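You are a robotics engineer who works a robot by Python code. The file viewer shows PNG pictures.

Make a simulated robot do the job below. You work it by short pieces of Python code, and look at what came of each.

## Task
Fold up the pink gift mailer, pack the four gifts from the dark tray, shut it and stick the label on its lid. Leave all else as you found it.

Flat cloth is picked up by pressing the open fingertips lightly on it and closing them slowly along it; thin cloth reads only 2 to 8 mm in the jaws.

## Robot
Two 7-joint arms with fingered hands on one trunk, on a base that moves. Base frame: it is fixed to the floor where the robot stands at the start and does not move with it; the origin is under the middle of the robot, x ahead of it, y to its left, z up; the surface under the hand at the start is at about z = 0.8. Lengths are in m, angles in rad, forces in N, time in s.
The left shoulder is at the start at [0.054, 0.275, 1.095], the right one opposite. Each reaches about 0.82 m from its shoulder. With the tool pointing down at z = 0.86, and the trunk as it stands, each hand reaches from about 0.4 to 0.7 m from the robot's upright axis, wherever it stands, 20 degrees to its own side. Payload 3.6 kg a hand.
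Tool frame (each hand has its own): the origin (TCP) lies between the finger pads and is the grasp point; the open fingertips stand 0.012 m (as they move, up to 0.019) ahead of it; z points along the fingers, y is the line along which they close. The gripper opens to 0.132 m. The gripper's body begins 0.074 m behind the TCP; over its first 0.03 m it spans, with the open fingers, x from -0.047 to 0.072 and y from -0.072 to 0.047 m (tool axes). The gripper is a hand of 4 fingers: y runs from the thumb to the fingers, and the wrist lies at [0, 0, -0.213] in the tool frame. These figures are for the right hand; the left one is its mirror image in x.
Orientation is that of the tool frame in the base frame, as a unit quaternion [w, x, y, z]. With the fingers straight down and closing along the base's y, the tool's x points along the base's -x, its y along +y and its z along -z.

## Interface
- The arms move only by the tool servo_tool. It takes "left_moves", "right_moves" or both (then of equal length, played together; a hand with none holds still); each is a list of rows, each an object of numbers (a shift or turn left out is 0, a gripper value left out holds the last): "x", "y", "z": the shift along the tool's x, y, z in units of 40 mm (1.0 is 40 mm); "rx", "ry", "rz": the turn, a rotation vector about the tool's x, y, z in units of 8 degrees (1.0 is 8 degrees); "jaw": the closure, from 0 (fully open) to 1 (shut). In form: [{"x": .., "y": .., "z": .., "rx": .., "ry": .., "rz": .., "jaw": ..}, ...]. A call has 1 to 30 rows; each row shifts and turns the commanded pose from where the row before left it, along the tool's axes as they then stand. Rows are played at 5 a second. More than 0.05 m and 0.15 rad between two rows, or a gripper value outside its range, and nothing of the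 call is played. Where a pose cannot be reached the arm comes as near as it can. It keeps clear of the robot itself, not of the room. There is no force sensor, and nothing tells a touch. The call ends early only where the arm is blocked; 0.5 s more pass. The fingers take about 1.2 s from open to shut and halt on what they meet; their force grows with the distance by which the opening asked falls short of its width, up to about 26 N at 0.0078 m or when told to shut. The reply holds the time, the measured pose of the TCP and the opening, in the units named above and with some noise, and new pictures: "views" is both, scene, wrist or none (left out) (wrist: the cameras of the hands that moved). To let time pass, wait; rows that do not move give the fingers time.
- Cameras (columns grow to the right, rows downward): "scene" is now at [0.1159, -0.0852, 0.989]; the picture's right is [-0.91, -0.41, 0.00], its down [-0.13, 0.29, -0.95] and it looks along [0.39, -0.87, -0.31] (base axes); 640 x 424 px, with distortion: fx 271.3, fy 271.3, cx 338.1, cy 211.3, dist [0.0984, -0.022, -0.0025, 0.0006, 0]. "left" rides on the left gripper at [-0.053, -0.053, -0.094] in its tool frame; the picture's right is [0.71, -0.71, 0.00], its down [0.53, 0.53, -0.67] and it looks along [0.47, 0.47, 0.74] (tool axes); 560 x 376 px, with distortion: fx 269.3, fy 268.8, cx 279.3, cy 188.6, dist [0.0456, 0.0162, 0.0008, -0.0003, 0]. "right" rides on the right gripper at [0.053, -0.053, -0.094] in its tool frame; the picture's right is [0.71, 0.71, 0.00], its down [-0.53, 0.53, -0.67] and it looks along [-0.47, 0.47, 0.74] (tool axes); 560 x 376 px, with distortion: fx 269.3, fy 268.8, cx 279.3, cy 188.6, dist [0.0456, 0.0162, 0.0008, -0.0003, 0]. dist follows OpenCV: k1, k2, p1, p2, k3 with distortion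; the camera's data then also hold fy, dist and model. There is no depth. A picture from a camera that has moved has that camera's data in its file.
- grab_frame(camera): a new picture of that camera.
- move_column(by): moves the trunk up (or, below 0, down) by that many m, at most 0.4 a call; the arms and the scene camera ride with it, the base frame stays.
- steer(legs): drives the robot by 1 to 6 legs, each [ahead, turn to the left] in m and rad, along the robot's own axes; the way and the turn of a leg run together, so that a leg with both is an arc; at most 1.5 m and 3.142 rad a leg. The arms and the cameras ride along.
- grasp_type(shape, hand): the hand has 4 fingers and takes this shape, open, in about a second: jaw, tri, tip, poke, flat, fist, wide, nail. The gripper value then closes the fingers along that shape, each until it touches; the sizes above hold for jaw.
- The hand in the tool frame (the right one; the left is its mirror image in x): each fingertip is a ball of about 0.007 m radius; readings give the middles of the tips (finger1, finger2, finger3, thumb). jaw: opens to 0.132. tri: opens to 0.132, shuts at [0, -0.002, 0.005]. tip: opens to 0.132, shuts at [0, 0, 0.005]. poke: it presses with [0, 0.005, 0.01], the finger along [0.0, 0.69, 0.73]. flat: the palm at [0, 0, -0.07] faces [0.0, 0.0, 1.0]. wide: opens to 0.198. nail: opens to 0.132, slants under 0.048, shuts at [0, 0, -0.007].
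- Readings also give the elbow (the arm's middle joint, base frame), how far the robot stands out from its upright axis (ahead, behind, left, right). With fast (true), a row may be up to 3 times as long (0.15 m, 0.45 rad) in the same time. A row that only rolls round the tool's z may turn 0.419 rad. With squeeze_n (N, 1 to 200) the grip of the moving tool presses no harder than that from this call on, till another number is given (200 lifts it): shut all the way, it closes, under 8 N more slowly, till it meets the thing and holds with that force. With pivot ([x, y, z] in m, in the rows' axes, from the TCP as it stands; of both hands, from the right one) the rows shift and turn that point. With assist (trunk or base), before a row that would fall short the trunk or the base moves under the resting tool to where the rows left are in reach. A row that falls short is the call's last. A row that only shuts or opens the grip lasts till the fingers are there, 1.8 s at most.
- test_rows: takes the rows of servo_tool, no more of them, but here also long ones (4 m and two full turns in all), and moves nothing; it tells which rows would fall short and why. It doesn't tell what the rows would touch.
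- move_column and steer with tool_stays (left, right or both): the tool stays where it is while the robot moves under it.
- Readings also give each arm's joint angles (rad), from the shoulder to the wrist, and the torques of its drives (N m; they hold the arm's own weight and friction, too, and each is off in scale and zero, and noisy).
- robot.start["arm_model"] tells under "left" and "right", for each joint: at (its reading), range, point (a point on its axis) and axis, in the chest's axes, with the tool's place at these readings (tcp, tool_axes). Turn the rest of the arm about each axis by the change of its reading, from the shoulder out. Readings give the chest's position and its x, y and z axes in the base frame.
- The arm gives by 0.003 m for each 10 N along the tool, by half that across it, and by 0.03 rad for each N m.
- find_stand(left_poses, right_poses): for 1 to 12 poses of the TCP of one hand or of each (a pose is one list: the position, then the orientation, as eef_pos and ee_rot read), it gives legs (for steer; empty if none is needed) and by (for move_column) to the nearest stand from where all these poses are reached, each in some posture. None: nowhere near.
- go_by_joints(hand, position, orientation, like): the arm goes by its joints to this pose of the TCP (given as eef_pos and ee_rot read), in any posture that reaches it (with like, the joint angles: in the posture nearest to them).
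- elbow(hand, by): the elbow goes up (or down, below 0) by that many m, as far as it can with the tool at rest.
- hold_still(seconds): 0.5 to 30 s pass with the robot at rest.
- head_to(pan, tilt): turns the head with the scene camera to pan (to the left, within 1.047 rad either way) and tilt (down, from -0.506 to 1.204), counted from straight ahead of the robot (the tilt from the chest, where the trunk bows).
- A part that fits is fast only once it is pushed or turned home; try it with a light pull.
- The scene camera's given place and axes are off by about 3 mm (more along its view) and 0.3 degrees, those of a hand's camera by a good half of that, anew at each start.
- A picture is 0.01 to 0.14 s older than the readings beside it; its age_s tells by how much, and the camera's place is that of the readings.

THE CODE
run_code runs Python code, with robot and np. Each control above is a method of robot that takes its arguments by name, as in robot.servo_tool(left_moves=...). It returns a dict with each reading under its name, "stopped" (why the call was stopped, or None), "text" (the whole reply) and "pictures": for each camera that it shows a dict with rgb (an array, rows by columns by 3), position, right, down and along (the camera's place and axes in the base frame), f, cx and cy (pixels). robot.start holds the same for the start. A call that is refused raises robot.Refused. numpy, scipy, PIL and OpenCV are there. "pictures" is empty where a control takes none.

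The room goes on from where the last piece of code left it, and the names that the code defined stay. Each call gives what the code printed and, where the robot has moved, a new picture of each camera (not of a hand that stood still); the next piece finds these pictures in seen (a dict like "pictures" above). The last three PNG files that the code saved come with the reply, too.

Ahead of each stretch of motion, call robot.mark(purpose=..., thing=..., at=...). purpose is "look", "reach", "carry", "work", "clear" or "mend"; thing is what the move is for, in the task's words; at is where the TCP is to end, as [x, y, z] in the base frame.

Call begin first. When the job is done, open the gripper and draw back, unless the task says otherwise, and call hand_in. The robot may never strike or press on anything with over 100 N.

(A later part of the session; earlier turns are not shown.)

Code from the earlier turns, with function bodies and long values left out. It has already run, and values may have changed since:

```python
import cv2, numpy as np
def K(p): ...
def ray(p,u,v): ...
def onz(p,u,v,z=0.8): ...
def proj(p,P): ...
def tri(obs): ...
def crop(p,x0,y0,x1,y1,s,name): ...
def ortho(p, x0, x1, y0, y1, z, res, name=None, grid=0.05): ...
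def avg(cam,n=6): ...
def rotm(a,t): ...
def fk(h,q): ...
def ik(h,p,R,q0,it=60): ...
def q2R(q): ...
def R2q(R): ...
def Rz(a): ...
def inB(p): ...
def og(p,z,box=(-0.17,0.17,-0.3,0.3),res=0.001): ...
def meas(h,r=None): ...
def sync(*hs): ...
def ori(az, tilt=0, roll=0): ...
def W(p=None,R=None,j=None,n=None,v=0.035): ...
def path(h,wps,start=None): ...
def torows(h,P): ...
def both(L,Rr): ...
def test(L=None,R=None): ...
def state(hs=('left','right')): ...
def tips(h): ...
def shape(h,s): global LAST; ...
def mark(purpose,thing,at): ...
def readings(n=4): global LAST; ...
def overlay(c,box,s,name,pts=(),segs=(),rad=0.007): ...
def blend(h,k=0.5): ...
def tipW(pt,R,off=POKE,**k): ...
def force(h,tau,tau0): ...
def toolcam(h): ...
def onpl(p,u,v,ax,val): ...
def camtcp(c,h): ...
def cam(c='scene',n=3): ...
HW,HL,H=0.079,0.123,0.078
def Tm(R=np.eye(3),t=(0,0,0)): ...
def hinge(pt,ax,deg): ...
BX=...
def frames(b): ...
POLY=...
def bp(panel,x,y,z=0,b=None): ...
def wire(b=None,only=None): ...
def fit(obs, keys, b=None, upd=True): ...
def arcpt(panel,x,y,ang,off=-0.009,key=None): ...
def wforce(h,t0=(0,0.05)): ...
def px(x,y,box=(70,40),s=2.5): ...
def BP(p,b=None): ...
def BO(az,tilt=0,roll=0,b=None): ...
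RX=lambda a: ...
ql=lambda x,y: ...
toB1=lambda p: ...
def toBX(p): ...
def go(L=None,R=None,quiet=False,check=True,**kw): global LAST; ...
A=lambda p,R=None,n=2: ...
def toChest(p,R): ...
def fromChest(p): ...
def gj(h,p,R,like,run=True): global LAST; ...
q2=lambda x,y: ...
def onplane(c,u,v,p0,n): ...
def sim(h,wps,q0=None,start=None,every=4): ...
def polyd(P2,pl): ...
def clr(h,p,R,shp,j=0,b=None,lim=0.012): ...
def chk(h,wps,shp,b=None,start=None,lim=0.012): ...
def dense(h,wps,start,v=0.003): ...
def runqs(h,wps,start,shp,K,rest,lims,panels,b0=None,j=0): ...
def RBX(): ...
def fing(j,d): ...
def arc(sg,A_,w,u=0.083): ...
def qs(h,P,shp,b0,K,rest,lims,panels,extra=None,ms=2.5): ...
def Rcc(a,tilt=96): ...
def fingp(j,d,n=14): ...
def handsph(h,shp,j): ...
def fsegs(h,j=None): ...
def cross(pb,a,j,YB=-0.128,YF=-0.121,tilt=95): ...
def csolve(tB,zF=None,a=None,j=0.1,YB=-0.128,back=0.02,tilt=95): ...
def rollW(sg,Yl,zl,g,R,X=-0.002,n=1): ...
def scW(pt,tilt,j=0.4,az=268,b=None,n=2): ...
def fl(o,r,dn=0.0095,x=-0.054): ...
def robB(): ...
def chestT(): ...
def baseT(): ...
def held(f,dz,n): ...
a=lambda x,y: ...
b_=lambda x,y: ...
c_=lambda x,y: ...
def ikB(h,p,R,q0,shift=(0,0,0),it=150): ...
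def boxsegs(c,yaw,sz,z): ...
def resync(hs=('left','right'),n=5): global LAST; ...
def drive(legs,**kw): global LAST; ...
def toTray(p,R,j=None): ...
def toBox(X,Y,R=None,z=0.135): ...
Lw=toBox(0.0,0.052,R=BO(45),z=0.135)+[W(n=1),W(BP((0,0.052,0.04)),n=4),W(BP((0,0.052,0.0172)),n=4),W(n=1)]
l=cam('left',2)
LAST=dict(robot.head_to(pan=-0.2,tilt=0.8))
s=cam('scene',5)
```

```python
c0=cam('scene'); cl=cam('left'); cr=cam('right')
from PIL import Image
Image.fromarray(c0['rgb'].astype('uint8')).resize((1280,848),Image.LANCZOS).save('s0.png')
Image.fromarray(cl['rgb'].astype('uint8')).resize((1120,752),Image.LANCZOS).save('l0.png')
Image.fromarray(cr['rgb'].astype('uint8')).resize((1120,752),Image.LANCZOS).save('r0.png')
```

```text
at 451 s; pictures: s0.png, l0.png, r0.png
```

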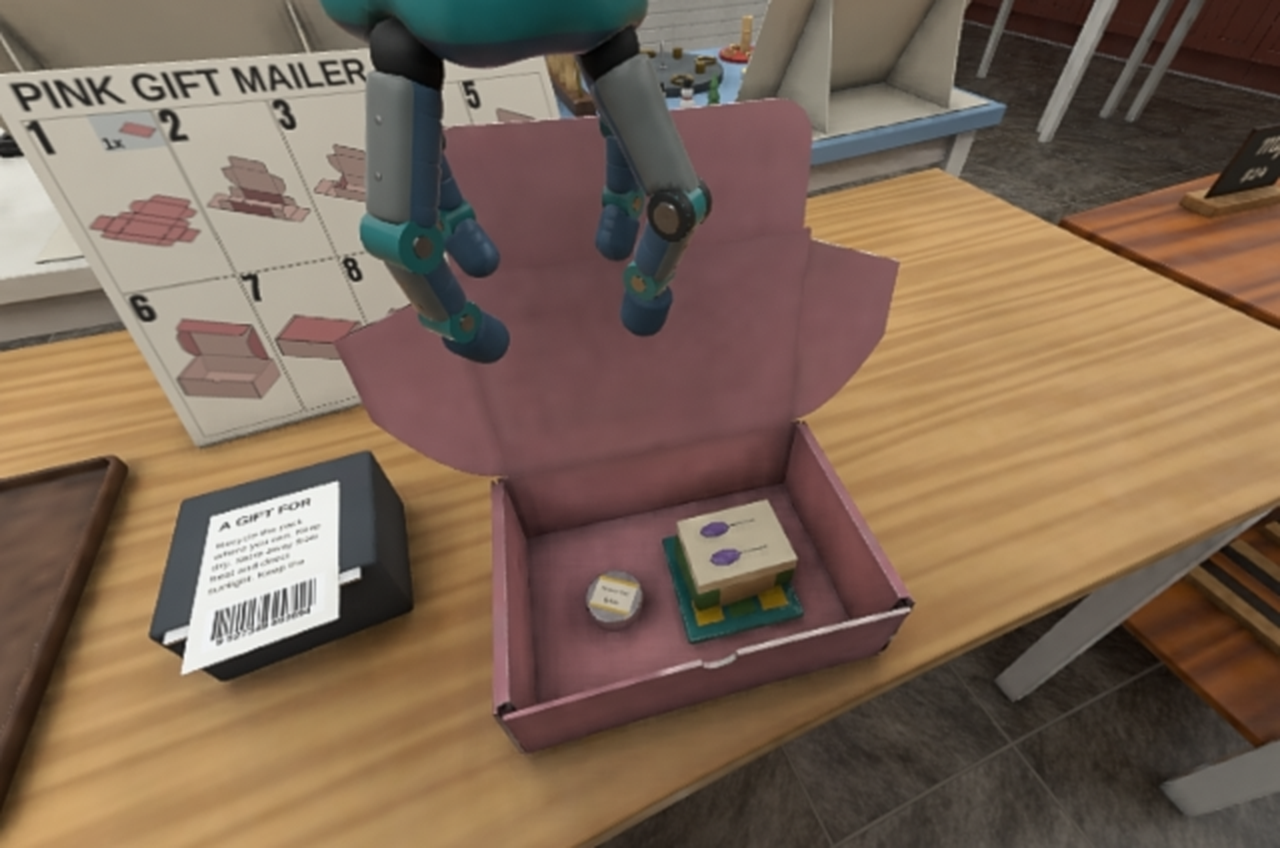

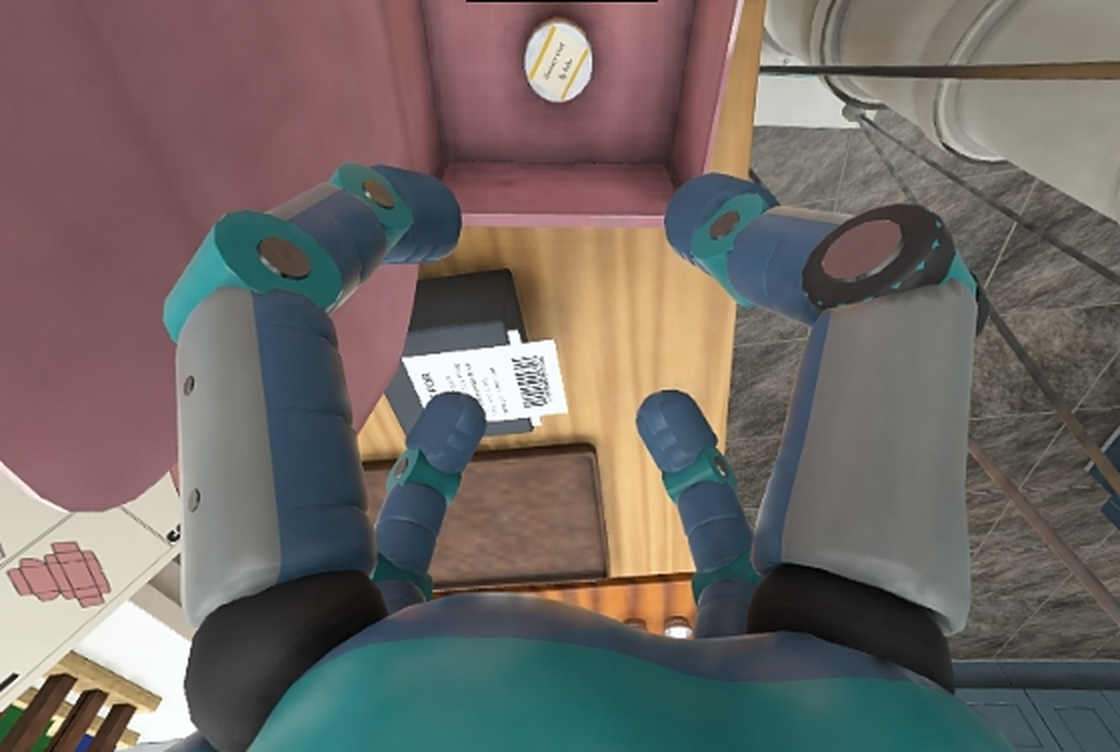

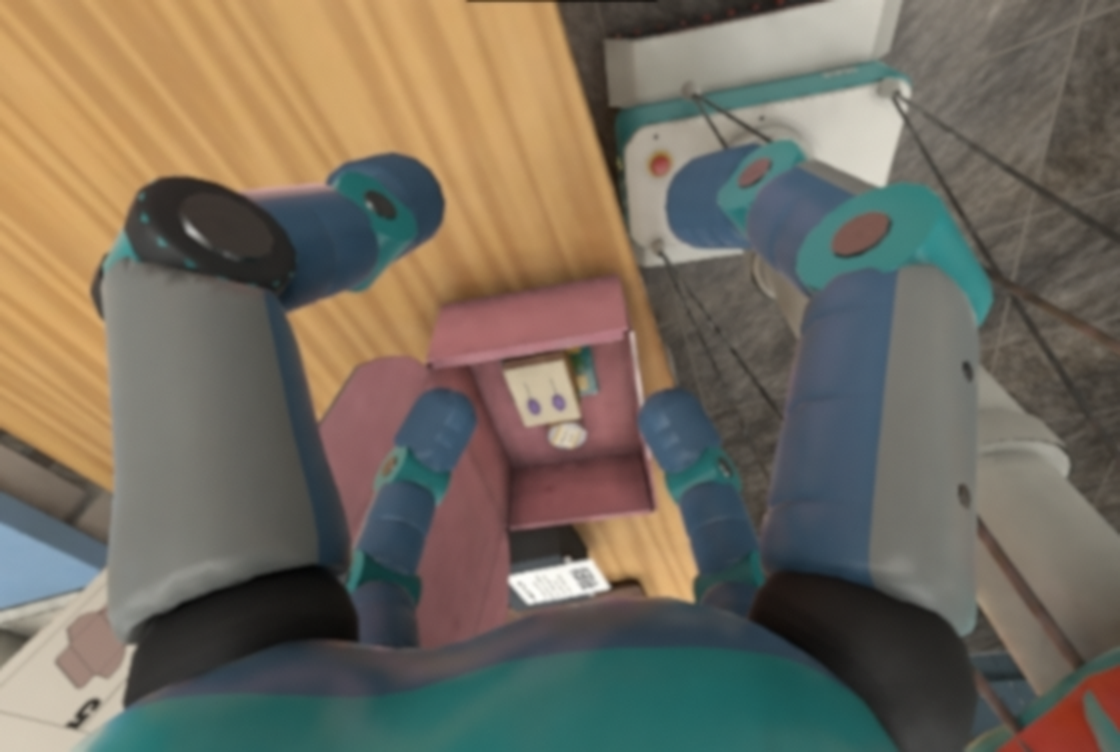

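```python
print(POLY['L'],POLY['T'],POLY['dL'],POLY['dR'],POLY['F'],HW,HL,H)
S=wire(only=['L','T','dL','dR','F','B','sL','sR'])
overlay(c0,(150,30,480,390),3,'s0.png',segs=S)
overlay(cl,(0,0,560,376),2,'l0.png',segs=S)
overlay(cr,(130,110,370,340),4,'r0.png',segs=S);print(1)
```

```text
[(0.157, -0.113), (0.31, -0.113), (0.31, 0.113), (0.157, 0.113)] [(0.31, -0.108), (0.368, -0.108), (0.385, -0.092), (0.385, 0.092), (0.368, 0.108), (0.31, 0.108)] [(0.16, 0.113), (0.166, 0.135), (0.19, 0.162), (0.228, 0.182), (0.281, 0.182), (0.304, 0.113)] [(0.16, -0.113), (0.166, -0.135), (0.19, -0.162), (0.228, -0.182), (0.281, -0.182), (0.304, -0.113)] [(-0.079, -0.121), (-0.157, -0.121), (-0.157, 0.121), (-0.079, 0.121)] 0.079 0.123 0.078
1
at 451 s; pictures: s0.png, l0.png, r0.png
```

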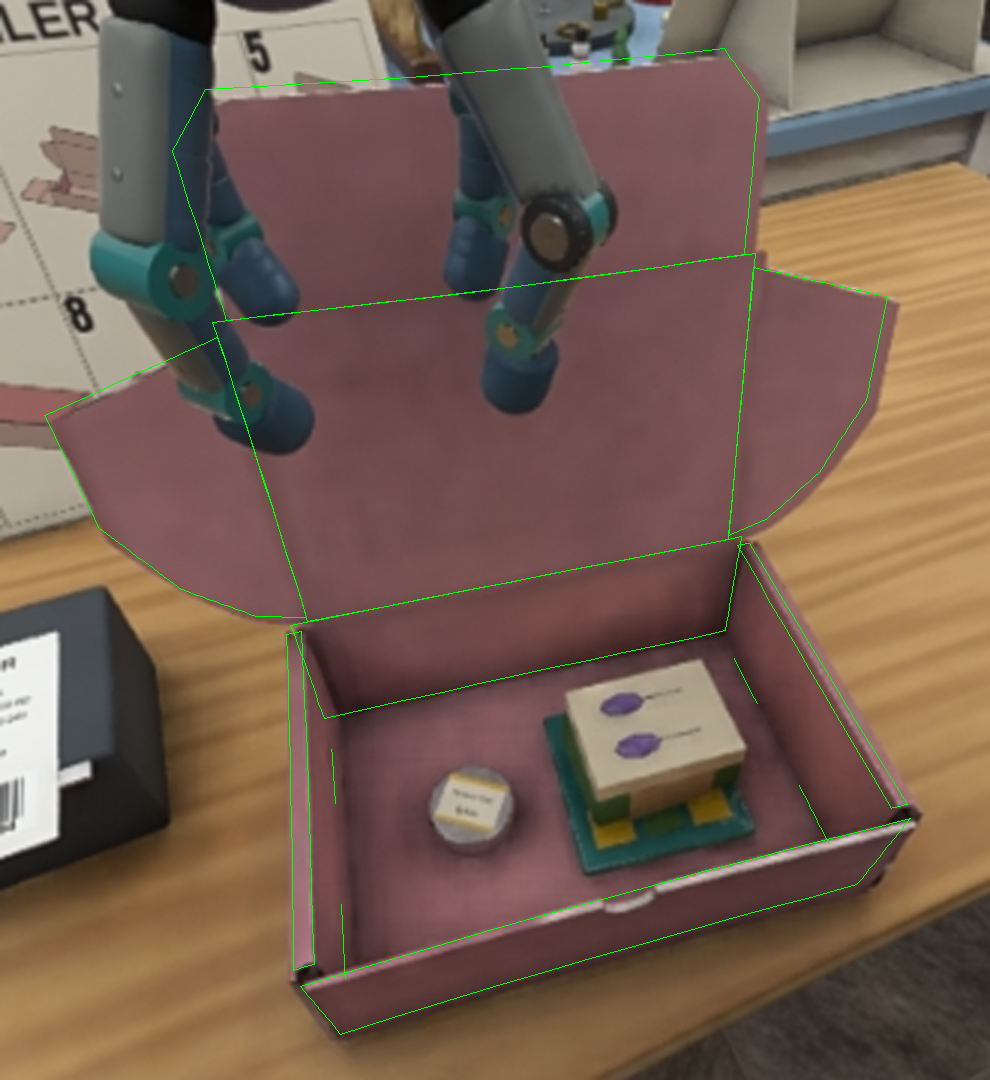

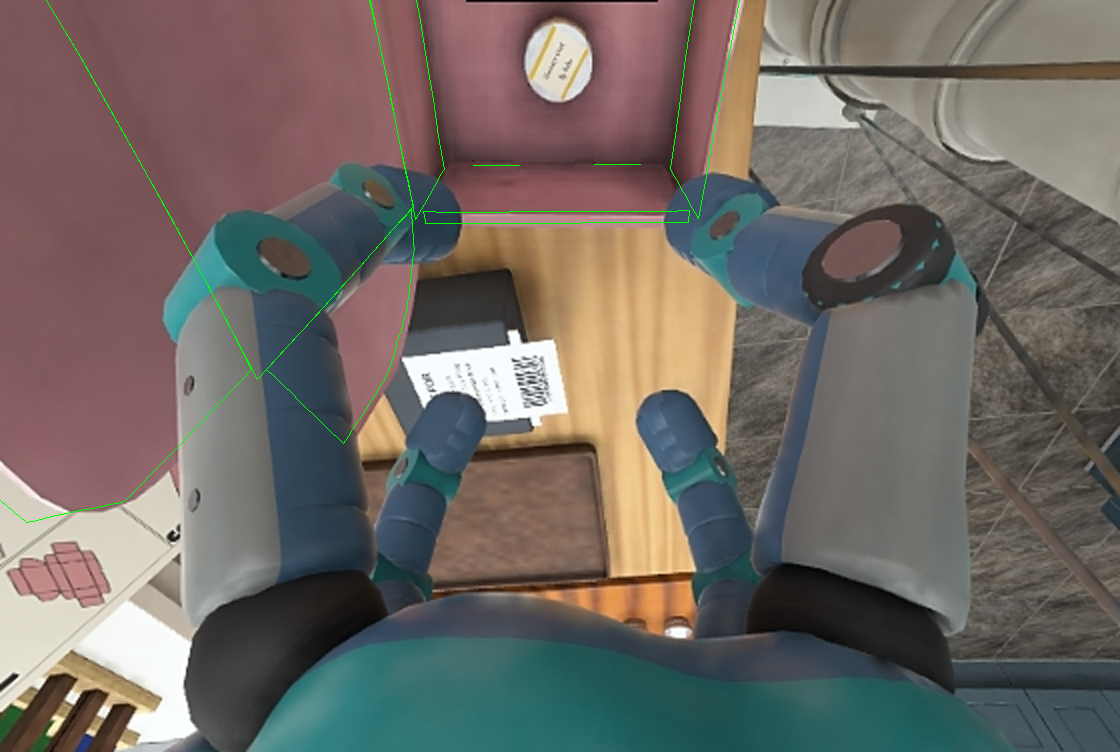

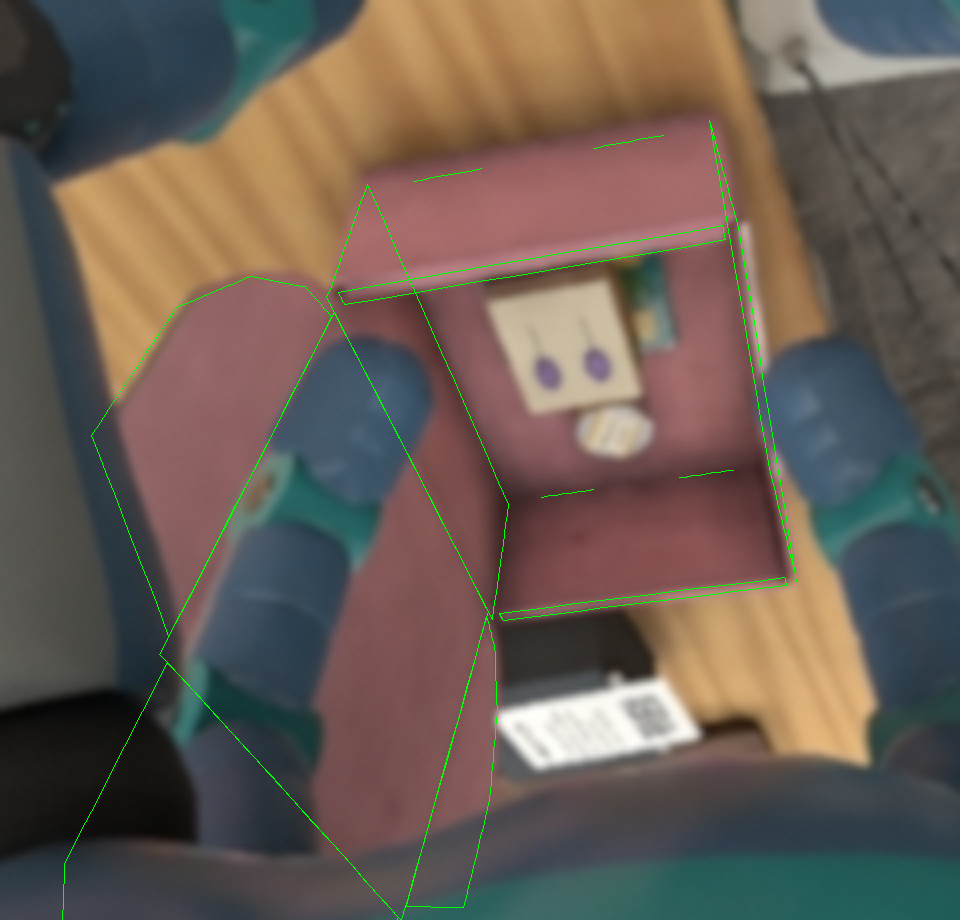

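```python
f3=lambda x,y:px(x,y,(150,30),3)
Image.fromarray(np.hstack([overlay(c0,(380,100,460,160),8,None),overlay(c0,(150,130,230,190),8,None)])).save('a.png')
obs=[(c0,*f3(900,303),'dR',0.281,-0.182),(c0,*f3(46,416),'dL',0.281,0.182),(c0,*f3(766,252),'L',0.31,-0.113),
(c0,*f3(918,820),'F',-0.157,-0.121),(c0,*f3(299,986),'F',-0.157,0.121),(c0,*f3(298,622),'B',0.157,0.121),(c0,*f3(746,537),'B',0.157,-0.121)]
b1=fit(obs,['x','y','th','L','F'],upd=False)
b1=fit(obs,['x','y','th','L','F','dL','dR'],upd=False)
def handR(h,z,c):
    z=np.array(z,float);z/=np.linalg.norm(z);c=np.array(c,float);c=c-z*(c@z);c/=np.linalg.norm(c);e=np.cross(z,c)
    x,y=((c+e),(e-c)) if h=='right' else ((e-c),-(c+e))
    return np.stack([x/2**.5,y/2**.5,z],1)
def flapPose(h,b,s=0.112,w=0.043,tilt=8,back=0):
    sg=1 if h=='left' else -1;T=frames(b)['dL' if sg>0 else 'dR'];t=np.radians(tilt)
    z=-(np.cos(t)*T[:3,0]+np.sin(t)*sg*T[:3,1]);p=(T@[0.157+s,sg*(0.113+w),0,1])[:3]-z*(0.005+back)
    return p,handR(h,z,-T[:3,2])
def alpha(b): return 180-(b['B']+b['L'])
def withA(b,a,**k): return dict(b,L=180-a-b['B'],**k)
print(alpha(BX),robB())
print([ (j['range']) for j in robot.start['arm_model']['left']['joints']] if 'joints' in robot.start['arm_model']['left'] else robot.start['arm_model']['left'])
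for h in ('left','right'):
    wp=[W(*flapPose(h,BX,back=0.07),j=0.6),W(*flapPose(h,BX))]+[W(*flapPose(h,dict(BX,dL=t,dR=t)),j=1) for t in np.linspace(0,100,11)]+[W(*flapPose(h,withA(BX,a,dL=100,dR=100))) for a in np.linspace(100,34,10)]
    print(h);sim(h,wp);globals()['wp'+h]=wp
test(L=wpleft);test(R=wpright)
```

```text
{'x': -0.0215, 'y': 0.3995, 'th': -11.2, 'L': -4.8, 'F': 85.5} res [-0.4 -0.9  1.   0.4  0.2  1.7 -1.2  0.9  1.  -0.2 -1.   0.  -0.1 -0. ]
{'x': -0.0213, 'y': 0.3994, 'th': -11.2, 'L': -5.5, 'F': 85.4, 'dL': 0.8, 'dR': 3.2} res [ 0.3 -0.4  1.   0.4 -0.6  1.1 -1.1  0.8  1.2 -0.2 -1.   0.  -0.1 -0.1]
100.3845749095783 (array([-0.355,  0.545]), np.float64(-14.3))
{'at': [1.77867, 0.38432, -1.02032, 1.67988, -1.37776, 1.80816, 0.13352], 'range': [[-1.15192, 2.96706], [-0.40143, 2.56563], [-2.56563, 2.56563], [0.03491, 2.51327], [-2.86234, 2.86234], [-2.00713, 2.00713], [-3.00197, 3.00197]], 'point': [[0.019, 0.2146, 0.0014], [0.0387, 0.2755, 0.0246], [0.1299, 0.2773, 0.0454], [0.3417, 0.2535, 0.1013], [0.3566, 0.1622, 0.1294], [0.3285, -0.0265, 0.1737], [0.332, -0.0265, 0.1188]], 'axis': [[0.0002, -0.9554, -0.2955], [-0.2071, -0.2891, 0.9346], [-0.9748, -0.0197, -0.2221], [0.2197, -0.2542, -0.9419], [0.1438, 0.9634, -0.2265], [0.9891, -0.1328, 0.0628], [-0.0634, 0.0, 0.998]], 'slides': [False, False, False, False, False, False, False], 'tcp': [0.342, -0.0265, -0.0387], 'tool_axes': [[-0.998, -0.0004, -0.0634], [-0.0004, 1.0, 0.0], [0.0634, 0.0, -0.998]]}
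left
0 [ 1.48  0.41 -1.35  1.74 -1.62  1.49 -0.56] 0.0 elbow [0.06 0.74 0.52] wrist [0.   0.46 0.5 ]
4 [ 1.42  0.52 -1.33  1.65 -1.55  1.48 -0.25] 0.0 elbow [0.06 0.78 0.51] wrist [0.07 0.49 0.49]
8 [ 1.36  0.6  -1.3   1.54 -1.49  1.46  0.05] 0.0 elbow [0.06 0.81 0.51] wrist [0.13 0.53 0.48]
12 [ 1.28  0.63 -1.31  1.44 -1.49  1.38  0.29] 0.0 elbow [0.06 0.83 0.48] wrist [0.16 0.56 0.44]
16 [ 1.23  0.61 -1.35  1.48 -1.57  1.31  0.52] 0.0003 elbow [0.05 0.83 0.47] wrist [0.14 0.56 0.4 ]
20 [ 1.24  0.63 -1.37  1.58 -1.63  1.3   0.98] 0.0003 elbow [0.05 0.83 0.47] wrist [0.12 0.55 0.41]
24 [ 1.25  0.6  -1.39  1.64 -1.69  1.32  1.42] 0.0002 elbow [0.05 0.82 0.47] wrist [0.09 0.54 0.41]
28 [ 1.27  0.55 -1.39  1.64 -1.73  1.36  1.83] 0.0002 elbow [0.05 0.81 0.47] wrist [0.08 0.52 0.41]
32 [ 1.29  0.48 -1.39  1.6  -1.75  1.41  2.21] 0.0002 elbow [0.05 0.78 0.47] wrist [0.07 0.5  0.42]
36 [ 1.3   0.46 -1.45  1.73 -1.9   1.42  2.56] 0.0001 elbow [0.05 0.78 0.47] wrist [0.02 0.49 0.41]
40 [ 1.07  0.34 -1.6   2.03 -2.69  1.75  2.96] 0.0 elbow [0.02 0.77 0.39] wrist [-0.13  0.52  0.34]
41 [ 1.03  0.28 -1.65  2.01 -2.82  1.82  2.96] 0.0146 elbow [0.01 0.76 0.37] wrist [-0.15  0.52  0.32]
42 [ 1.06  0.22 -1.69  1.95 -2.82  1.86  2.96] 0.0491 elbow [0.01 0.74 0.37] wrist [-0.16  0.51  0.31]
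43 [ 1.08  0.15 -1.75  1.87 -2.82  1.89  2.96] 0.0822 elbow [-0.    0.72  0.37] wrist [-0.17  0.49  0.3 ]
44 [ 1.11  0.06 -1.81  1.76 -2.82  1.92  2.96] 0.1134 elbow [-0.01  0.69  0.37] wrist [-0.18  0.48  0.27]
right
0 [ 1.06  1.61 -1.14  2.3  -1.51  1.35  1.75] 0.0 elbow [-0.36 -0.04  0.58] wrist [-0.13  0.12  0.52]
4 [ 1.1   1.36 -1.15  2.09 -1.5   1.39  1.21] 0.0 elbow [-0.3  -0.03  0.55] wrist [-0.06  0.13  0.51]
8 [ 1.15  1.11 -1.17  1.8  -1.48  1.45  0.62] 0.0 elbow [-0.23 -0.    0.52] wrist [0.01 0.15 0.49]
12 [ 1.23  0.84 -1.19  1.42 -1.46  1.53 -0.03] 0.0 elbow [-0.16  0.05  0.5 ] wrist [0.09 0.18 0.47]
16 [ 1.13  0.8  -1.24  1.44 -1.55  1.41  0.08] 0.0003 elbow [-0.17  0.05  0.46] wrist [0.08 0.19 0.4 ]
20 [ 1.11  0.84 -1.25  1.58 -1.61  1.37  0.52] 0.0003 elbow [-0.18  0.04  0.46] wrist [0.06 0.2  0.41]
24 [ 1.11  0.85 -1.26  1.68 -1.67  1.37  0.97] 0.0003 elbow [-0.18  0.04  0.47] wrist [0.04 0.22 0.41]
28 [ 1.12  0.83 -1.27  1.74 -1.74  1.39  1.41] 0.0002 elbow [-0.18  0.05  0.46] wrist [0.03 0.24 0.41]
32 [ 1.13  0.78 -1.27  1.75 -1.78  1.44  1.82] 0.0002 elbow [-0.17  0.06  0.46] wrist [0.03 0.27 0.42]
36 [ 1.14  0.73 -1.27  1.73 -1.81  1.49  2.12] 0.0 elbow [-0.16  0.07  0.46] wrist [0.03 0.29 0.42]
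40 [ 0.98  0.81 -1.47  2.25 -2.6   1.49  2.63] 0.0001 elbow [-0.2   0.04  0.42] wrist [-0.13  0.32  0.37]
42 [ 1.15  0.7  -1.81  2.27 -2.82  1.55  2.96] 0.0325 elbow [-0.16  0.07  0.44] wrist [-0.17  0.34  0.33]
43 [ 1.15  0.64 -1.82  2.24 -2.82  1.63  2.96] 0.0698 elbow [-0.15  0.09  0.43] wrist [-0.17  0.36  0.33]
44 [ 1.16  0.56 -1.83  2.19 -2.82  1.7   2.96] 0.1064 elbow [-0.14  0.11  0.43] wrist [-0.17  0.38  0.32]
45 [ 1.17  0.48 -1.86  2.12 -2.82  1.76  2.96] 0.142 elbow [-0.13  0.13  0.42] wrist [-0.17  0.4   0.31]
45 rows: left hand would fall short: row 29, 30 (row 29: joint 5, 7 at its end (1 is at the shoulder); short by 0.017 m and 0.14 rad; another posture of the arm reaches the last pose; with assist the robot looks for a place from which the rows are in reach)
left fingertips at the last pose, as now bent (base frame): [[0.367, -0.202, 0.881], [0.346, -0.252, 0.888], [0.372, -0.253, 0.936], [0.391, -0.203, 0.929]]
46 rows: right hand would fall short: row 28, 29, 30 (row 28: joint 5 at its end (1 is at the shoulder); short by 0.011 m and 0.087 rad; another posture of the arm reaches the last pose; with assist the robot looks for a place from which the rows are in reach)
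right fingertips at the last pose, as now bent (base frame): [[0.253, -0.433, 0.88], [0.282, -0.386, 0.888], [0.299, -0.406, 0.938], [0.269, -0.453, 0.93]]
at 451 s; pictures: scene, a.png
```

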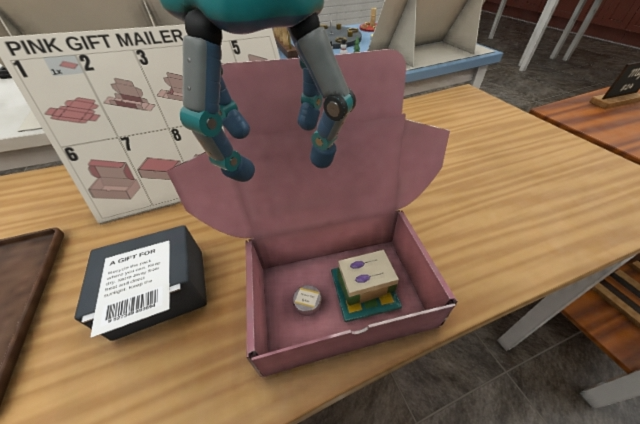

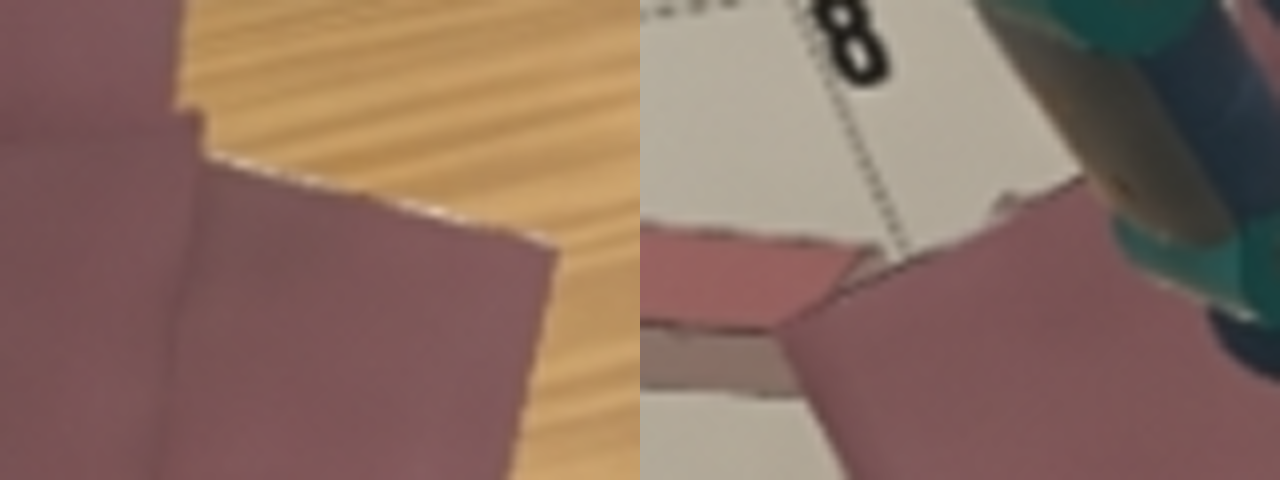

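```python
b1=fit(obs,['x','y','th','L','F'],upd=False)
hd=np.radians(robB()[1]);fw=np.array([np.cos(hd),np.sin(hd),0]);lf=np.array([-np.sin(hd),np.cos(hd),0])
def shiftW(wp,d): return [dict(w,p=None if w['p'] is None else w['p']+d) for w in wp]
for d,dz in [(0.10,0),(0.14,0),(0.14,0.06),(0.17,0.06)]:
    print('=====',d,dz)
    for h in ('left','right'):
        wp=shiftW(globals()['wp'+h],fw*d+[0,0,dz]);P=path(h,wp)
        q=np.array(LAST[h+'_joint angles']);Q=[];E=[]
        for p,R,j in P:
            q,e=ik(h,*toChest(p,R),q);Q.append(q);E.append(e)
        Q=np.array(Q);print(h,'min',Q.min(0).round(2),'max',Q.max(0).round(2),'end',Q[-1].round(2),'err',round(max(E),4))
    test(L=shiftW(wpleft,fw*d+[0,0,dz]),R=shiftW(wpright,fw*d+[0,0,dz]))
```

```text
{'x': -0.0215, 'y': 0.3995, 'th': -11.2, 'L': -4.8, 'F': 85.5} res [-0.4 -0.9  1.   0.4  0.2  1.7 -1.2  0.9  1.  -0.2 -1.   0.  -0.1 -0. ]
===== 0.1 0
left min [ 1.15  0.13 -1.82  0.64 -2.82  1.24 -0.59] max [ 1.48  0.48 -1.28  1.79 -1.41  1.65  2.96] end [ 1.19  0.13 -1.82  1.56 -2.82  1.65  2.96] err 0.0864
right min [ 1.05  0.43 -1.9   0.58 -2.82  1.25 -0.48] max [ 1.38  1.59 -1.14  2.27 -1.47  1.61  2.96] end [ 1.26  0.52 -1.9   1.88 -2.82  1.46  2.96] err 0.1158
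46 rows: left hand would fall short: row 28, 29, 30 (row 28: joint 5, 7 at its end (1 is at the shoulder); short by 0.003 m and 0.017 rad; another posture of the arm reaches the last pose; with assist the robot looks for a place from which the rows are in reach)
right hand would fall short: row 29, 30 (row 29: joint 5, 7 at its end (1 is at the shoulder); short by 0.015 m and 0.122 rad; another posture of the arm reaches the last pose; with assist the robot looks for a place from which the rows are in reach)
left fingertips at the last pose, as now bent (base frame): [[0.453, -0.252, 0.881], [0.433, -0.302, 0.888], [0.459, -0.303, 0.936], [0.478, -0.253, 0.929]]
right fingertips at the last pose, as now bent (base frame): [[0.339, -0.483, 0.881], [0.368, -0.436, 0.888], [0.386, -0.456, 0.938], [0.356, -0.503, 0.93]]
===== 0.14 0
left min [ 0.78 -0.36 -2.53  0.07 -2.82  0.73 -0.6 ] max [ 1.51  0.45 -1.29  1.7  -0.46  1.57  2.96] end [ 0.78 -0.36 -2.53  0.07 -2.82  0.87  2.96] err 0.1864
right min [ 0.75 -0.28 -2.53  0.07 -2.82  0.67 -0.59] max [ 1.43  1.59 -0.17  2.26 -1.22  1.61  2.96] end [ 0.75 -0.28 -2.53  0.07 -2.82  0.87  2.96] err 0.1991
46 rows: left hand would fall short: row 8, 9, 10, 11, 29, 30 (row 8: the arm is stretched; short by 0.023 m and 0.122 rad; another posture of the arm reaches the last pose; with assist the robot looks for a place from which the rows are in reach)
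right hand would fall short: row 9, 10, 11, 12, 13, 29, 30 (row 9: the arm is stretched; short by 0.025 m and 0.122 rad; another posture of the arm reaches the last pose; with assist the robot looks for a place from which the rows are in reach)
left fingertips at the last pose, as now bent (base frame): [[0.488, -0.271, 0.881], [0.468, -0.321, 0.888], [0.493, -0.323, 0.936], [0.513, -0.272, 0.929]]
right fingertips at the last pose, as now bent (base frame): [[0.374, -0.503, 0.881], [0.403, -0.456, 0.888], [0.42, -0.476, 0.938], [0.391, -0.523, 0.93]]
===== 0.14 0.06
left min [ 1.26  0.16 -1.9   0.27 -2.82  1.04 -0.6 ] max [ 1.73  0.47 -1.27  1.81 -1.26  1.65  2.96] end [ 1.28  0.23 -1.76  1.68 -2.82  1.65  2.96] err 0.0594
right min [ 0.8  -0.33 -2.53  0.07 -2.82  0.84 -0.55] max [ 1.51  1.59 -0.12  2.26 -1.17  1.7   2.96] end [ 0.8  -0.31 -2.53  0.07 -2.79  0.95  2.96] err 0.2278
46 rows: left hand would fall short: row 8, 9, 10, 29, 30 (row 8: the arm is stretched; short by 0.018 m and 0.105 rad; another posture of the arm reaches the last pose; with assist the robot looks for a place from which the rows are in reach)
right hand would fall short: row 9, 10, 11, 12, 30 (row 9: the arm is stretched; short by 0.022 m and 0.105 rad; another posture of the arm reaches the last pose; with assist the robot looks for a place from which the rows are in reach)
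left fingertips at the last pose, as now bent (base frame): [[0.488, -0.272, 0.941], [0.468, -0.322, 0.948], [0.493, -0.323, 0.997], [0.513, -0.273, 0.989]]
right fingertips at the last pose, as now bent (base frame): [[0.374, -0.503, 0.94], [0.403, -0.456, 0.948], [0.42, -0.475, 0.998], [0.391, -0.523, 0.99]]
===== 0.17 0.06
left min [ 1.02 -0.36 -2.53  0.07 -2.82  0.78 -0.67] max [ 1.61  0.45 -1.28  1.69 -0.7   1.66  2.86] end [ 1.02 -0.36 -1.85  0.07 -2.82  0.78  2.86] err 0.2104
right min [ 0.87 -0.27 -2.53  0.07 -2.82  0.72 -0.74] max [ 1.56  1.58 -0.35  2.26 -1.16  1.7   2.96] end [ 0.87 -0.27 -2.53  0.07 -2.74  0.84  2.96] err 0.211
46 rows: left hand would fall short: row 8, 9, 10, 11, 12, 13, 14, 30 (row 8: the arm is stretched; short by 0.054 m and 0.279 rad; another posture of the arm reaches the last pose; with assist the robot looks for a place from which the rows are in reach)
right hand would fall short: row 8, 9, 10, 11, 12, 13, 14, 15, 30 (row 8: the arm is stretched; short by 0.021 m and 0.087 rad; another posture of the arm reaches the last pose; with assist the robot looks for a place from which the rows are in reach)
left fingertips at the last pose, as now bent (base frame): [[0.514, -0.286, 0.941], [0.494, -0.336, 0.948], [0.519, -0.338, 0.997], [0.539, -0.287, 0.989]]
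right fingertips at the last pose, as now bent (base frame): [[0.4, -0.518, 0.94], [0.429, -0.471, 0.948], [0.446, -0.49, 0.998], [0.416, -0.538, 0.99]]
at 451 s; pictures: scene
```

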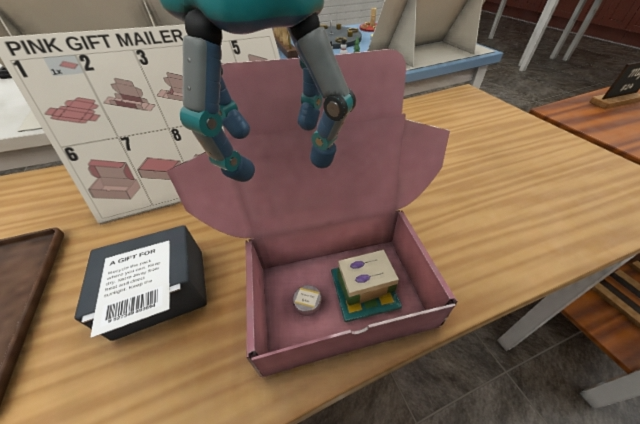

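```python
BX.update(b1);BX['L']=-5.5
def step1(h,aend,tilt=8):
    return [W(*flapPose(h,BX,back=0.045,tilt=tilt),j=0.6),W(*flapPose(h,BX,tilt=tilt))]+[W(*flapPose(h,dict(BX,dL=t,dR=t),tilt=tilt),j=1) for t in np.linspace(0,100,15)]+[W(*flapPose(h,withA(BX,a,dL=100,dR=100),tilt=tilt)) for a in np.linspace(alpha(BX),aend,10)]
def test2(L=None,R=None):
    PP,n=both(L,R);idx=sorted(set(np.linspace(0,n-1,min(n,30)).round().astype(int)))
    t=robot.test_rows(**{h+'_moves':torows(h,[PP[h][i] for i in idx]) for h in PP})['text']
    return ' | '.join(l[:130] for l in t.split('\n') if 'fingertips' not in l)
for d,dz in [(0.06,0),(0.10,0),(0.06,0.08),(0.10,0.08),(0.06,0.15),(0.09,0.15)]:
    print('=====',d,dz)
    WP={h:shiftW(step1(h,42),fw*d+[0,0,dz]) for h in ('left','right')}
    for h in WP:
        P=path(h,WP[h]);q=np.array(LAST[h+'_joint angles']);Q=[];E=[]
        for p,R,j in P:
            q,e=ik(h,*toChest(p,R),q);Q.append(q);E.append(e)
        Q=np.array(Q);print(h,'minq4',Q[:,3].min().round(2),'end',Q[-1].round(2),'err',round(max(E),4))
    print(test2(L=WP['left'],R=WP['right']))
```

```text
===== 0.06 0
left minq4 1.08 end [ 1.14  0.21 -1.75  1.77 -2.82  1.72  2.96] err 0.0615
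right minq4 1.09 end [ 1.22  0.61 -1.85  2.06 -2.82  1.52  2.96] err 0.0867
left hand would fall short: row 29, 30 (row 29: joint 5, 7 at its end (1 is at the shoulder); short by 0.023 m and 0.175 rad; anot | right hand would fall short: row 29, 30 (row 29: joint 5, 7 at its end (1 is at the shoulder); short by 0.02 m and 0.157 rad; anot
===== 0.1 0
left minq4 0.72 end [ 1.18  0.22 -1.76  1.68 -2.82  1.61  2.96] err 0.0505
right minq4 0.73 end [ 1.25  0.61 -1.87  1.95 -2.82  1.4   2.96] err 0.0762
left hand would fall short: row 29, 30 (row 29: joint 5, 7 at its end (1 is at the shoulder); short by 0.018 m and 0.14 rad; anoth | right hand would fall short: row 29, 30 (row 29: joint 5, 7 at its end (1 is at the shoulder); short by 0.015 m and 0.122 rad; ano
===== 0.06 0.08
left minq4 1.18 end [ 1.2   0.28 -1.65  2.01 -2.82  1.89  2.96] err 0.0351
right minq4 1.17 end [ 1.28  0.72 -1.78  2.3  -2.82  1.64  2.96] err 0.0579
left hand would fall short: row 29, 30 (row 29: joint 5, 7 at its end (1 is at the shoulder); short by 0.01 m and 0.07 rad; anothe | right hand would fall short: row 29, 30 (row 29: joint 5, 7 at its end (1 is at the shoulder); short by 0.007 m and 0.052 rad; ano
===== 0.1 0.08
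left minq4 0.86 end [ 1.24  0.32 -1.67  1.92 -2.82  1.76  2.96] err 0.025
right minq4 0.84 end [ 1.33  0.74 -1.81  2.19 -2.82  1.51  2.96] err 0.0489
left hand would fall short: row 29, 30 (row 29: joint 5, 7 at its end (1 is at the shoulder); short by 0.005 m and 0.035 rad; anot | right hand would fall short: row 29, 30 (row 29: joint 5, 7 at its end (1 is at the shoulder); short by 0.003 m and 0.035 rad; ano
===== 0.06 0.15
left minq4 1.16 end [ 1.26  0.34 -1.58  2.16 -2.82  1.97  2.96] err 0.0115
right minq4 1.15 end [ 1.34  0.81 -1.71  2.47 -2.82  1.73  2.96] err 0.0277
right hand would fall short: row 30 (row 30: joint 4, 5, 7 at its end (1 is at the shoulder); short by 0.008 m and 0.07 rad; anoth
===== 0.09 0.15
left minq4 0.93 end [ 1.28  0.36 -1.58  2.1  -2.82  1.91  2.96] err 0.0002
right minq4 0.91 end [ 1.38  0.83 -1.74  2.38 -2.82  1.61  2.96] err 0.0221
right hand would fall short: row 30 (row 30: joint 5, 7 at its end (1 is at the shoulder); short by 0.006 m and 0.052 rad; another
at 451 s; pictures: scene
```

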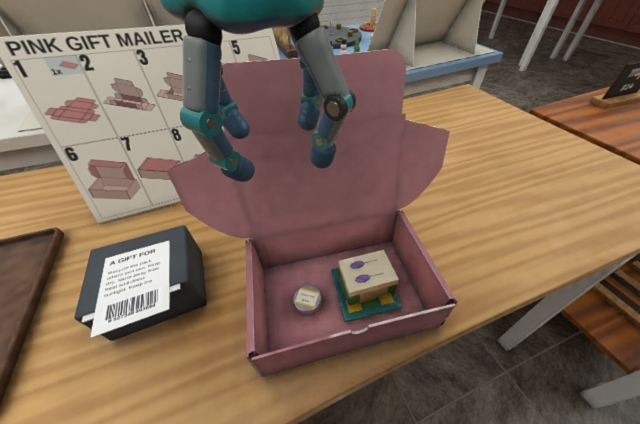

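```python
RNG=np.array(robot.start['arm_model']['left']['range'])
def swivel(h,p,R,q0,steps=40,d=0.06):
    q,e=ik(h,*toChest(p,R),q0);out=[q]
    for sg in (1,-1):
        qq=q.copy();prev=None
        for i in range(steps):
            pp,RR,PJ,Ax=fk(h,qq);J=np.vstack([np.cross(Ax,pp-PJ).T,np.array(Ax).T]);n=np.linalg.svd(J)[2][-1]
            if prev is None: n=n*np.sign(n[2])*sg
            elif n@prev<0: n=-n
            prev=n;q2_,e=ik(h,*toChest(p,R),qq+n*d)
            if e>0.001 or np.any(q2_<RNG[:,0]+0.06) or np.any(q2_>RNG[:,1]-0.06): break
            qq=q2_;out=out+[qq] if sg>0 else [qq]+out
    return out
for d,dz in [(0.0,0.0),(0.08,0.0),(0.08,0.10)]:
  print('=====',d,dz)
  for h in ('left','right'):
    for nm,b in [('pinch',BX),('rolled',dict(BX,dL=100,dR=100)),('a60',withA(BX,60,dL=100,dR=100))]:
        p,R=flapPose(h,b);p=p+fw*d+[0,0,dz]
        q0=np.array([1.2,0.6,-1.35,1.6,-1.7,1.4,0.4 if nm=='pinch' else 2.3])
        Q=swivel(h,p,R,q0)
        for q in (Q[0],Q[-1]): print(h,nm,q.round(2),'elbow',(fromChest(fk(h,q)[2][3])-fw*d-[0,0,dz]).round(2))
```

```text
===== 0.0 0.0
left pinch [ 1.92  0.33 -2.49  1.43 -0.25  0.64 -0.3 ] elbow [0.03 0.7  0.63]
left pinch [ 0.78  0.23 -0.52  1.42 -2.29  1.93  0.08] elbow [-0.02  0.78  0.33]
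left rolled [ 2.12  0.08 -2.49  1.56 -0.4   0.51  1.85] elbow [-0.02  0.62  0.66]
left rolled [ 0.87  0.21 -0.82  1.57 -2.31  1.93  2.15] elbow [-0.01  0.76  0.34]
left a60 [ 1.02  0.32 -1.62  2.03 -2.8   1.79  2.94] elbow [0.01 0.77 0.37]
left a60 [ 1.02  0.32 -1.62  2.03 -2.8   1.79  2.94] elbow [0.01 0.77 0.37]
right pinch [ 1.84  0.59 -2.48  1.45 -0.44  0.71 -0.48] elbow [-0.11  0.15  0.63]
right pinch [ 0.73  0.46 -0.46  1.45 -2.18  1.93 -0.16] elbow [-0.2   0.11  0.34]
right rolled [ 2.01  0.43 -2.5   1.75 -0.85  0.48  1.88] elbow [-0.1   0.21  0.67]
right rolled [ 0.75  0.49 -0.72  1.75 -2.24  1.93  1.92] elbow [-0.2   0.11  0.34]
right a60 [ 1.15  0.74 -1.81  2.29 -2.82  1.51  2.96] elbow [-0.16  0.06  0.45]
right a60 [ 1.15  0.74 -1.81  2.29 -2.82  1.51  2.96] elbow [-0.16  0.06  0.45]
===== 0.08 0.0
left pinch [ 1.76  0.23 -2.5   0.91 -0.18  0.95 -0.42] elbow [-0.04  0.7   0.57]
left pinch [ 0.96 -0.03 -0.06  0.91 -2.79  1.89 -0.34] elbow [-0.09  0.71  0.36]
left rolled [ 1.95  0.08 -2.5   1.17 -0.38  0.76  1.7 ] elbow [-0.08  0.65  0.61]
left rolled [ 0.89 -0.05 -0.41  1.16 -2.76  1.94  1.7 ] elbow [-0.11  0.71  0.34]
left a60 [ 1.22  0.36 -1.68  1.83 -2.63  1.51  2.95] elbow [-0.04  0.78  0.43]
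left a60 [ 1.01  0.36 -1.47  1.83 -2.79  1.62  2.73] elbow [-0.06  0.8   0.37]
right pinch [ 1.7   0.44 -2.49  0.92 -0.27  1.   -0.66] elbow [-0.16  0.19  0.57]
right pinch [ 0.93  0.13  0.04  0.92 -2.8   1.94 -0.62] elbow [-0.21  0.22  0.36]
right rolled [ 1.91  0.38 -2.49  1.37 -0.59  0.68  1.55] elbow [-0.17  0.23  0.63]
right rolled [ 0.82  0.29 -0.5   1.36 -2.48  1.94  1.59] elbow [-0.24  0.19  0.34]
right a60 [ 1.26  0.76 -1.85  2.08 -2.76  1.26  2.93] elbow [-0.23  0.09  0.48]
right a60 [ 1.07  0.79 -1.63  2.08 -2.8   1.33  2.73] elbow [-0.26  0.07  0.44]
===== 0.08 0.1
left pinch [ 1.98  0.32 -2.5   1.05 -0.14  1.05 -0.41] elbow [-0.05  0.71  0.55]
left pinch [ 1.14  0.25 -0.5   1.05 -2.15  1.94 -0.02] elbow [-0.04  0.76  0.33]
left rolled [ 2.17  0.17 -2.5   1.27 -0.25  0.87  1.63] elbow [-0.1   0.66  0.58]
left rolled [ 1.19  0.23 -0.75  1.27 -2.12  1.94  2.04] elbow [-0.05  0.74  0.33]
left a60 [ 1.42  0.44 -1.56  2.02 -2.41  1.62  2.95] elbow [-0.02  0.78  0.4 ]
left a60 [ 0.94  0.32 -1.12  2.01 -2.8   1.91  2.46] elbow [-0.07  0.8   0.26]
right pinch [ 1.91  0.53 -2.5   1.06 -0.26  1.1  -0.63] elbow [-0.18  0.19  0.54]
right pinch [ 1.11  0.49 -0.54  1.05 -2.02  1.94 -0.26] elbow [-0.2   0.14  0.34]
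right rolled [ 2.12  0.48 -2.48  1.46 -0.52  0.82  1.5 ] elbow [-0.19  0.23  0.6 ]
right rolled [ 1.09  0.51 -0.72  1.46 -2.03  1.95  1.83] elbow [-0.21  0.14  0.33]
right a60 [ 1.52  0.87 -1.82  2.27 -2.51  1.29  2.92] elbow [-0.23  0.08  0.47]
right a60 [ 0.64  0.65 -0.84  2.26 -2.79  1.75  2.11] elbow [-0.32  0.09  0.23]
at 451 s; pictures: none, as the robot has not moved
```

```python
def simq(h,P,q,pr=False):
    Q=[];E=[]
    for p,R,j in P:
        q,e=ik(h,*toChest(p,R),q);Q.append(q);E.append(e)
    Q=np.array(Q);print(h,'min',Q.min(0).round(2),'max',Q.max(0).round(2),'end',Q[-1].round(2),'err',round(max(E),4));return q
for a1,d in [(76,0.22),(72,0.26)]:
  print('====',a1,d)
  for h in ('left','right'):
    q=simq(h,path(h,step1(h,a1)),np.array(LAST[h+'_joint angles']))
    p,R=flapPose(h,withA(BX,a1,dL=100,dR=100))
    q=simq(h,[(p+fw*x,R,1) for x in np.linspace(0,d,12)],q)
    P=[flapPose(h,withA(BX,a,dL=100,dR=100)) for a in np.linspace(a1,34,12)]
    q=simq(h,[(p+fw*d,R,1) for p,R in P],q)
for h in ('left','right'):
    for nm,b in [('pinch',BX),('r50',dict(BX,dL=50,dR=50)),('rolled',dict(BX,dL=100,dR=100)),('a50',withA(BX,50,dL=100,dR=100)),('a36',withA(BX,36,dL=100,dR=100))]:
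        print(h,nm,clr(h,*flapPose(h,b),'jaw',1,b,0.02))
    print(h,'open',clr(h,*flapPose(h,BX),'jaw',0.6,BX,0.02))
    b=withA(BX,36,dL=88,dR=88);print(h,'release',clr(h,*flapPose(h,b),'jaw',0.8,b,0.02))
```

```text
==== 76 0.22
left min [ 1.23  0.41 -1.56  1.44 -2.31  1.3  -0.56] max [ 1.48  0.64 -1.3   1.96 -1.51  1.53  2.89] end [ 1.25  0.42 -1.56  1.96 -2.31  1.53  2.89] err 0.0003
left min [ 1.25  0.25 -1.56  1.02 -2.31  1.16  2.17] max [ 1.34  0.43 -1.45  1.96 -2.06  1.53  2.89] end [ 1.34  0.25 -1.45  1.02 -2.06  1.16  2.17] err 0.0
left min [ 1.22  0.1  -1.87  1.02 -2.82  1.14  2.17] max [ 1.34  0.31 -1.45  1.37 -2.06  1.27  2.96] end [ 1.24  0.1  -1.87  1.17 -2.82  1.27  2.96] err 0.0538
right min [ 1.    0.74 -1.4   1.46 -2.44  1.34  0.  ] max [ 1.18  1.61 -1.14  2.31 -1.5   1.48  2.55] end [ 1.    0.82 -1.4   2.2  -2.44  1.47  2.55] err 0.0
right min [ 1.    0.58 -1.4   1.26 -2.44  1.13  1.94] max [ 1.19  0.82 -1.32  2.2  -2.12  1.47  2.55] end [ 1.19  0.58 -1.32  1.26 -2.12  1.13  1.94] err 0.0
right min [ 1.02  0.47 -1.95  1.26 -2.82  0.97  1.94] max [ 1.33  0.68 -1.32  1.61 -2.12  1.13  2.96] end [ 1.3   0.47 -1.95  1.48 -2.82  1.1   2.96] err 0.085
==== 72 0.26
left min [ 1.23  0.39 -1.6   1.44 -2.4   1.3  -0.56] max [ 1.48  0.64 -1.3   1.99 -1.51  1.57  2.96] end [ 1.24  0.39 -1.6   1.99 -2.4   1.57  2.96] err 0.0003
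left min [ 1.24  0.18 -1.6   0.83 -2.4   1.06  2.1 ] max [ 1.34  0.42 -1.47  1.99 -2.08  1.57  2.96] end [ 1.34  0.18 -1.47  0.83 -2.08  1.06  2.1 ] err 0.0001
left min [ 1.23  0.05 -1.9   0.83 -2.82  1.04  2.1 ] max [ 1.34  0.25 -1.47  1.18 -2.08  1.13  2.96] end [ 1.24  0.05 -1.9   0.97 -2.82  1.12  2.96] err 0.0417
right min [ 0.97  0.74 -1.44  1.46 -2.56  1.34  0.  ] max [ 1.18  1.61 -1.14  2.31 -1.5   1.49  2.6 ] end [ 0.97  0.82 -1.44  2.24 -2.56  1.49  2.6 ] err 0.0
right min [ 0.97  0.53 -1.44  1.12 -2.56  1.03  1.89] max [ 1.2   0.82 -1.33  2.24 -2.15  1.49  2.6 ] end [ 1.2   0.53 -1.33  1.12 -2.15  1.03  1.89] err 0.0
right min [ 1.05  0.43 -1.97  1.12 -2.82  0.87  1.89] max [ 1.33  0.62 -1.33  1.44 -2.15  1.03  2.96] end [ 1.3   0.43 -1.97  1.3  -2.82  0.97  2.96] err 0.0741
left pinch {'T': ('body', 17), 'dL': ('f2tip', -4)}
left r50 {'T': ('body', 14), 'dL': ('f2tip', -4)}
left rolled {'L': ('f3', 11), 'T': ('body', 9), 'dL': ('thtip', -4)}
left a50 {'L': ('f3', 11), 'T': ('body', 9), 'dL': ('f3tip', -4)}
left a36 {'F': ('f1', 17), 'L': ('f3', 11), 'T': ('body', 9), 'eFL': ('f1', 17), 'oL': ('f1', 16), 'sL': ('f1', 16), 'iL': ('f1', 17), 'dL': ('f1tip', -4)}
left open {'T': ('body', 17), 'dL': ('f2tip', 13)}
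left release {'F': ('f2', 12), 'L': ('f3', 9), 'T': ('f3', 9), 'eFL': ('f1tip', 13), 'oL': ('f1tip', 12), 'sL': ('f1tip', 12), 'iL': ('f1tip', 14), 'dL': ('f1tip', 4)}
right pinch {'T': ('body', 17), 'dR': ('f2tip', -4)}
right r50 {'T': ('body', 14), 'dR': ('f3tip', -4)}
right rolled {'L': ('f3', 11), 'T': ('body', 9), 'dR': ('f3tip', -4)}
right a50 {'L': ('f3', 11), 'T': ('body', 9), 'dR': ('f2tip', -4)}
right a36 {'F': ('f1', 17), 'L': ('f3', 11), 'T': ('body', 9), 'eFR': ('f1', 17), 'oR': ('f1', 16), 'sR': ('f1', 16), 'iR': ('f1', 17), 'dR': ('f3tip', -4)}
right open {'T': ('body', 17), 'dR': ('f3tip', 13)}
right release {'F': ('f2', 12), 'L': ('f3', 9), 'T': ('f3', 9), 'eFR': ('f1tip', 13), 'oR': ('f1tip', 12), 'sR': ('f1tip', 12), 'iR': ('f1tip', 14), 'dR': ('f2tip', 4)}
at 451 s; pictures: none, as the robot has not moved
```

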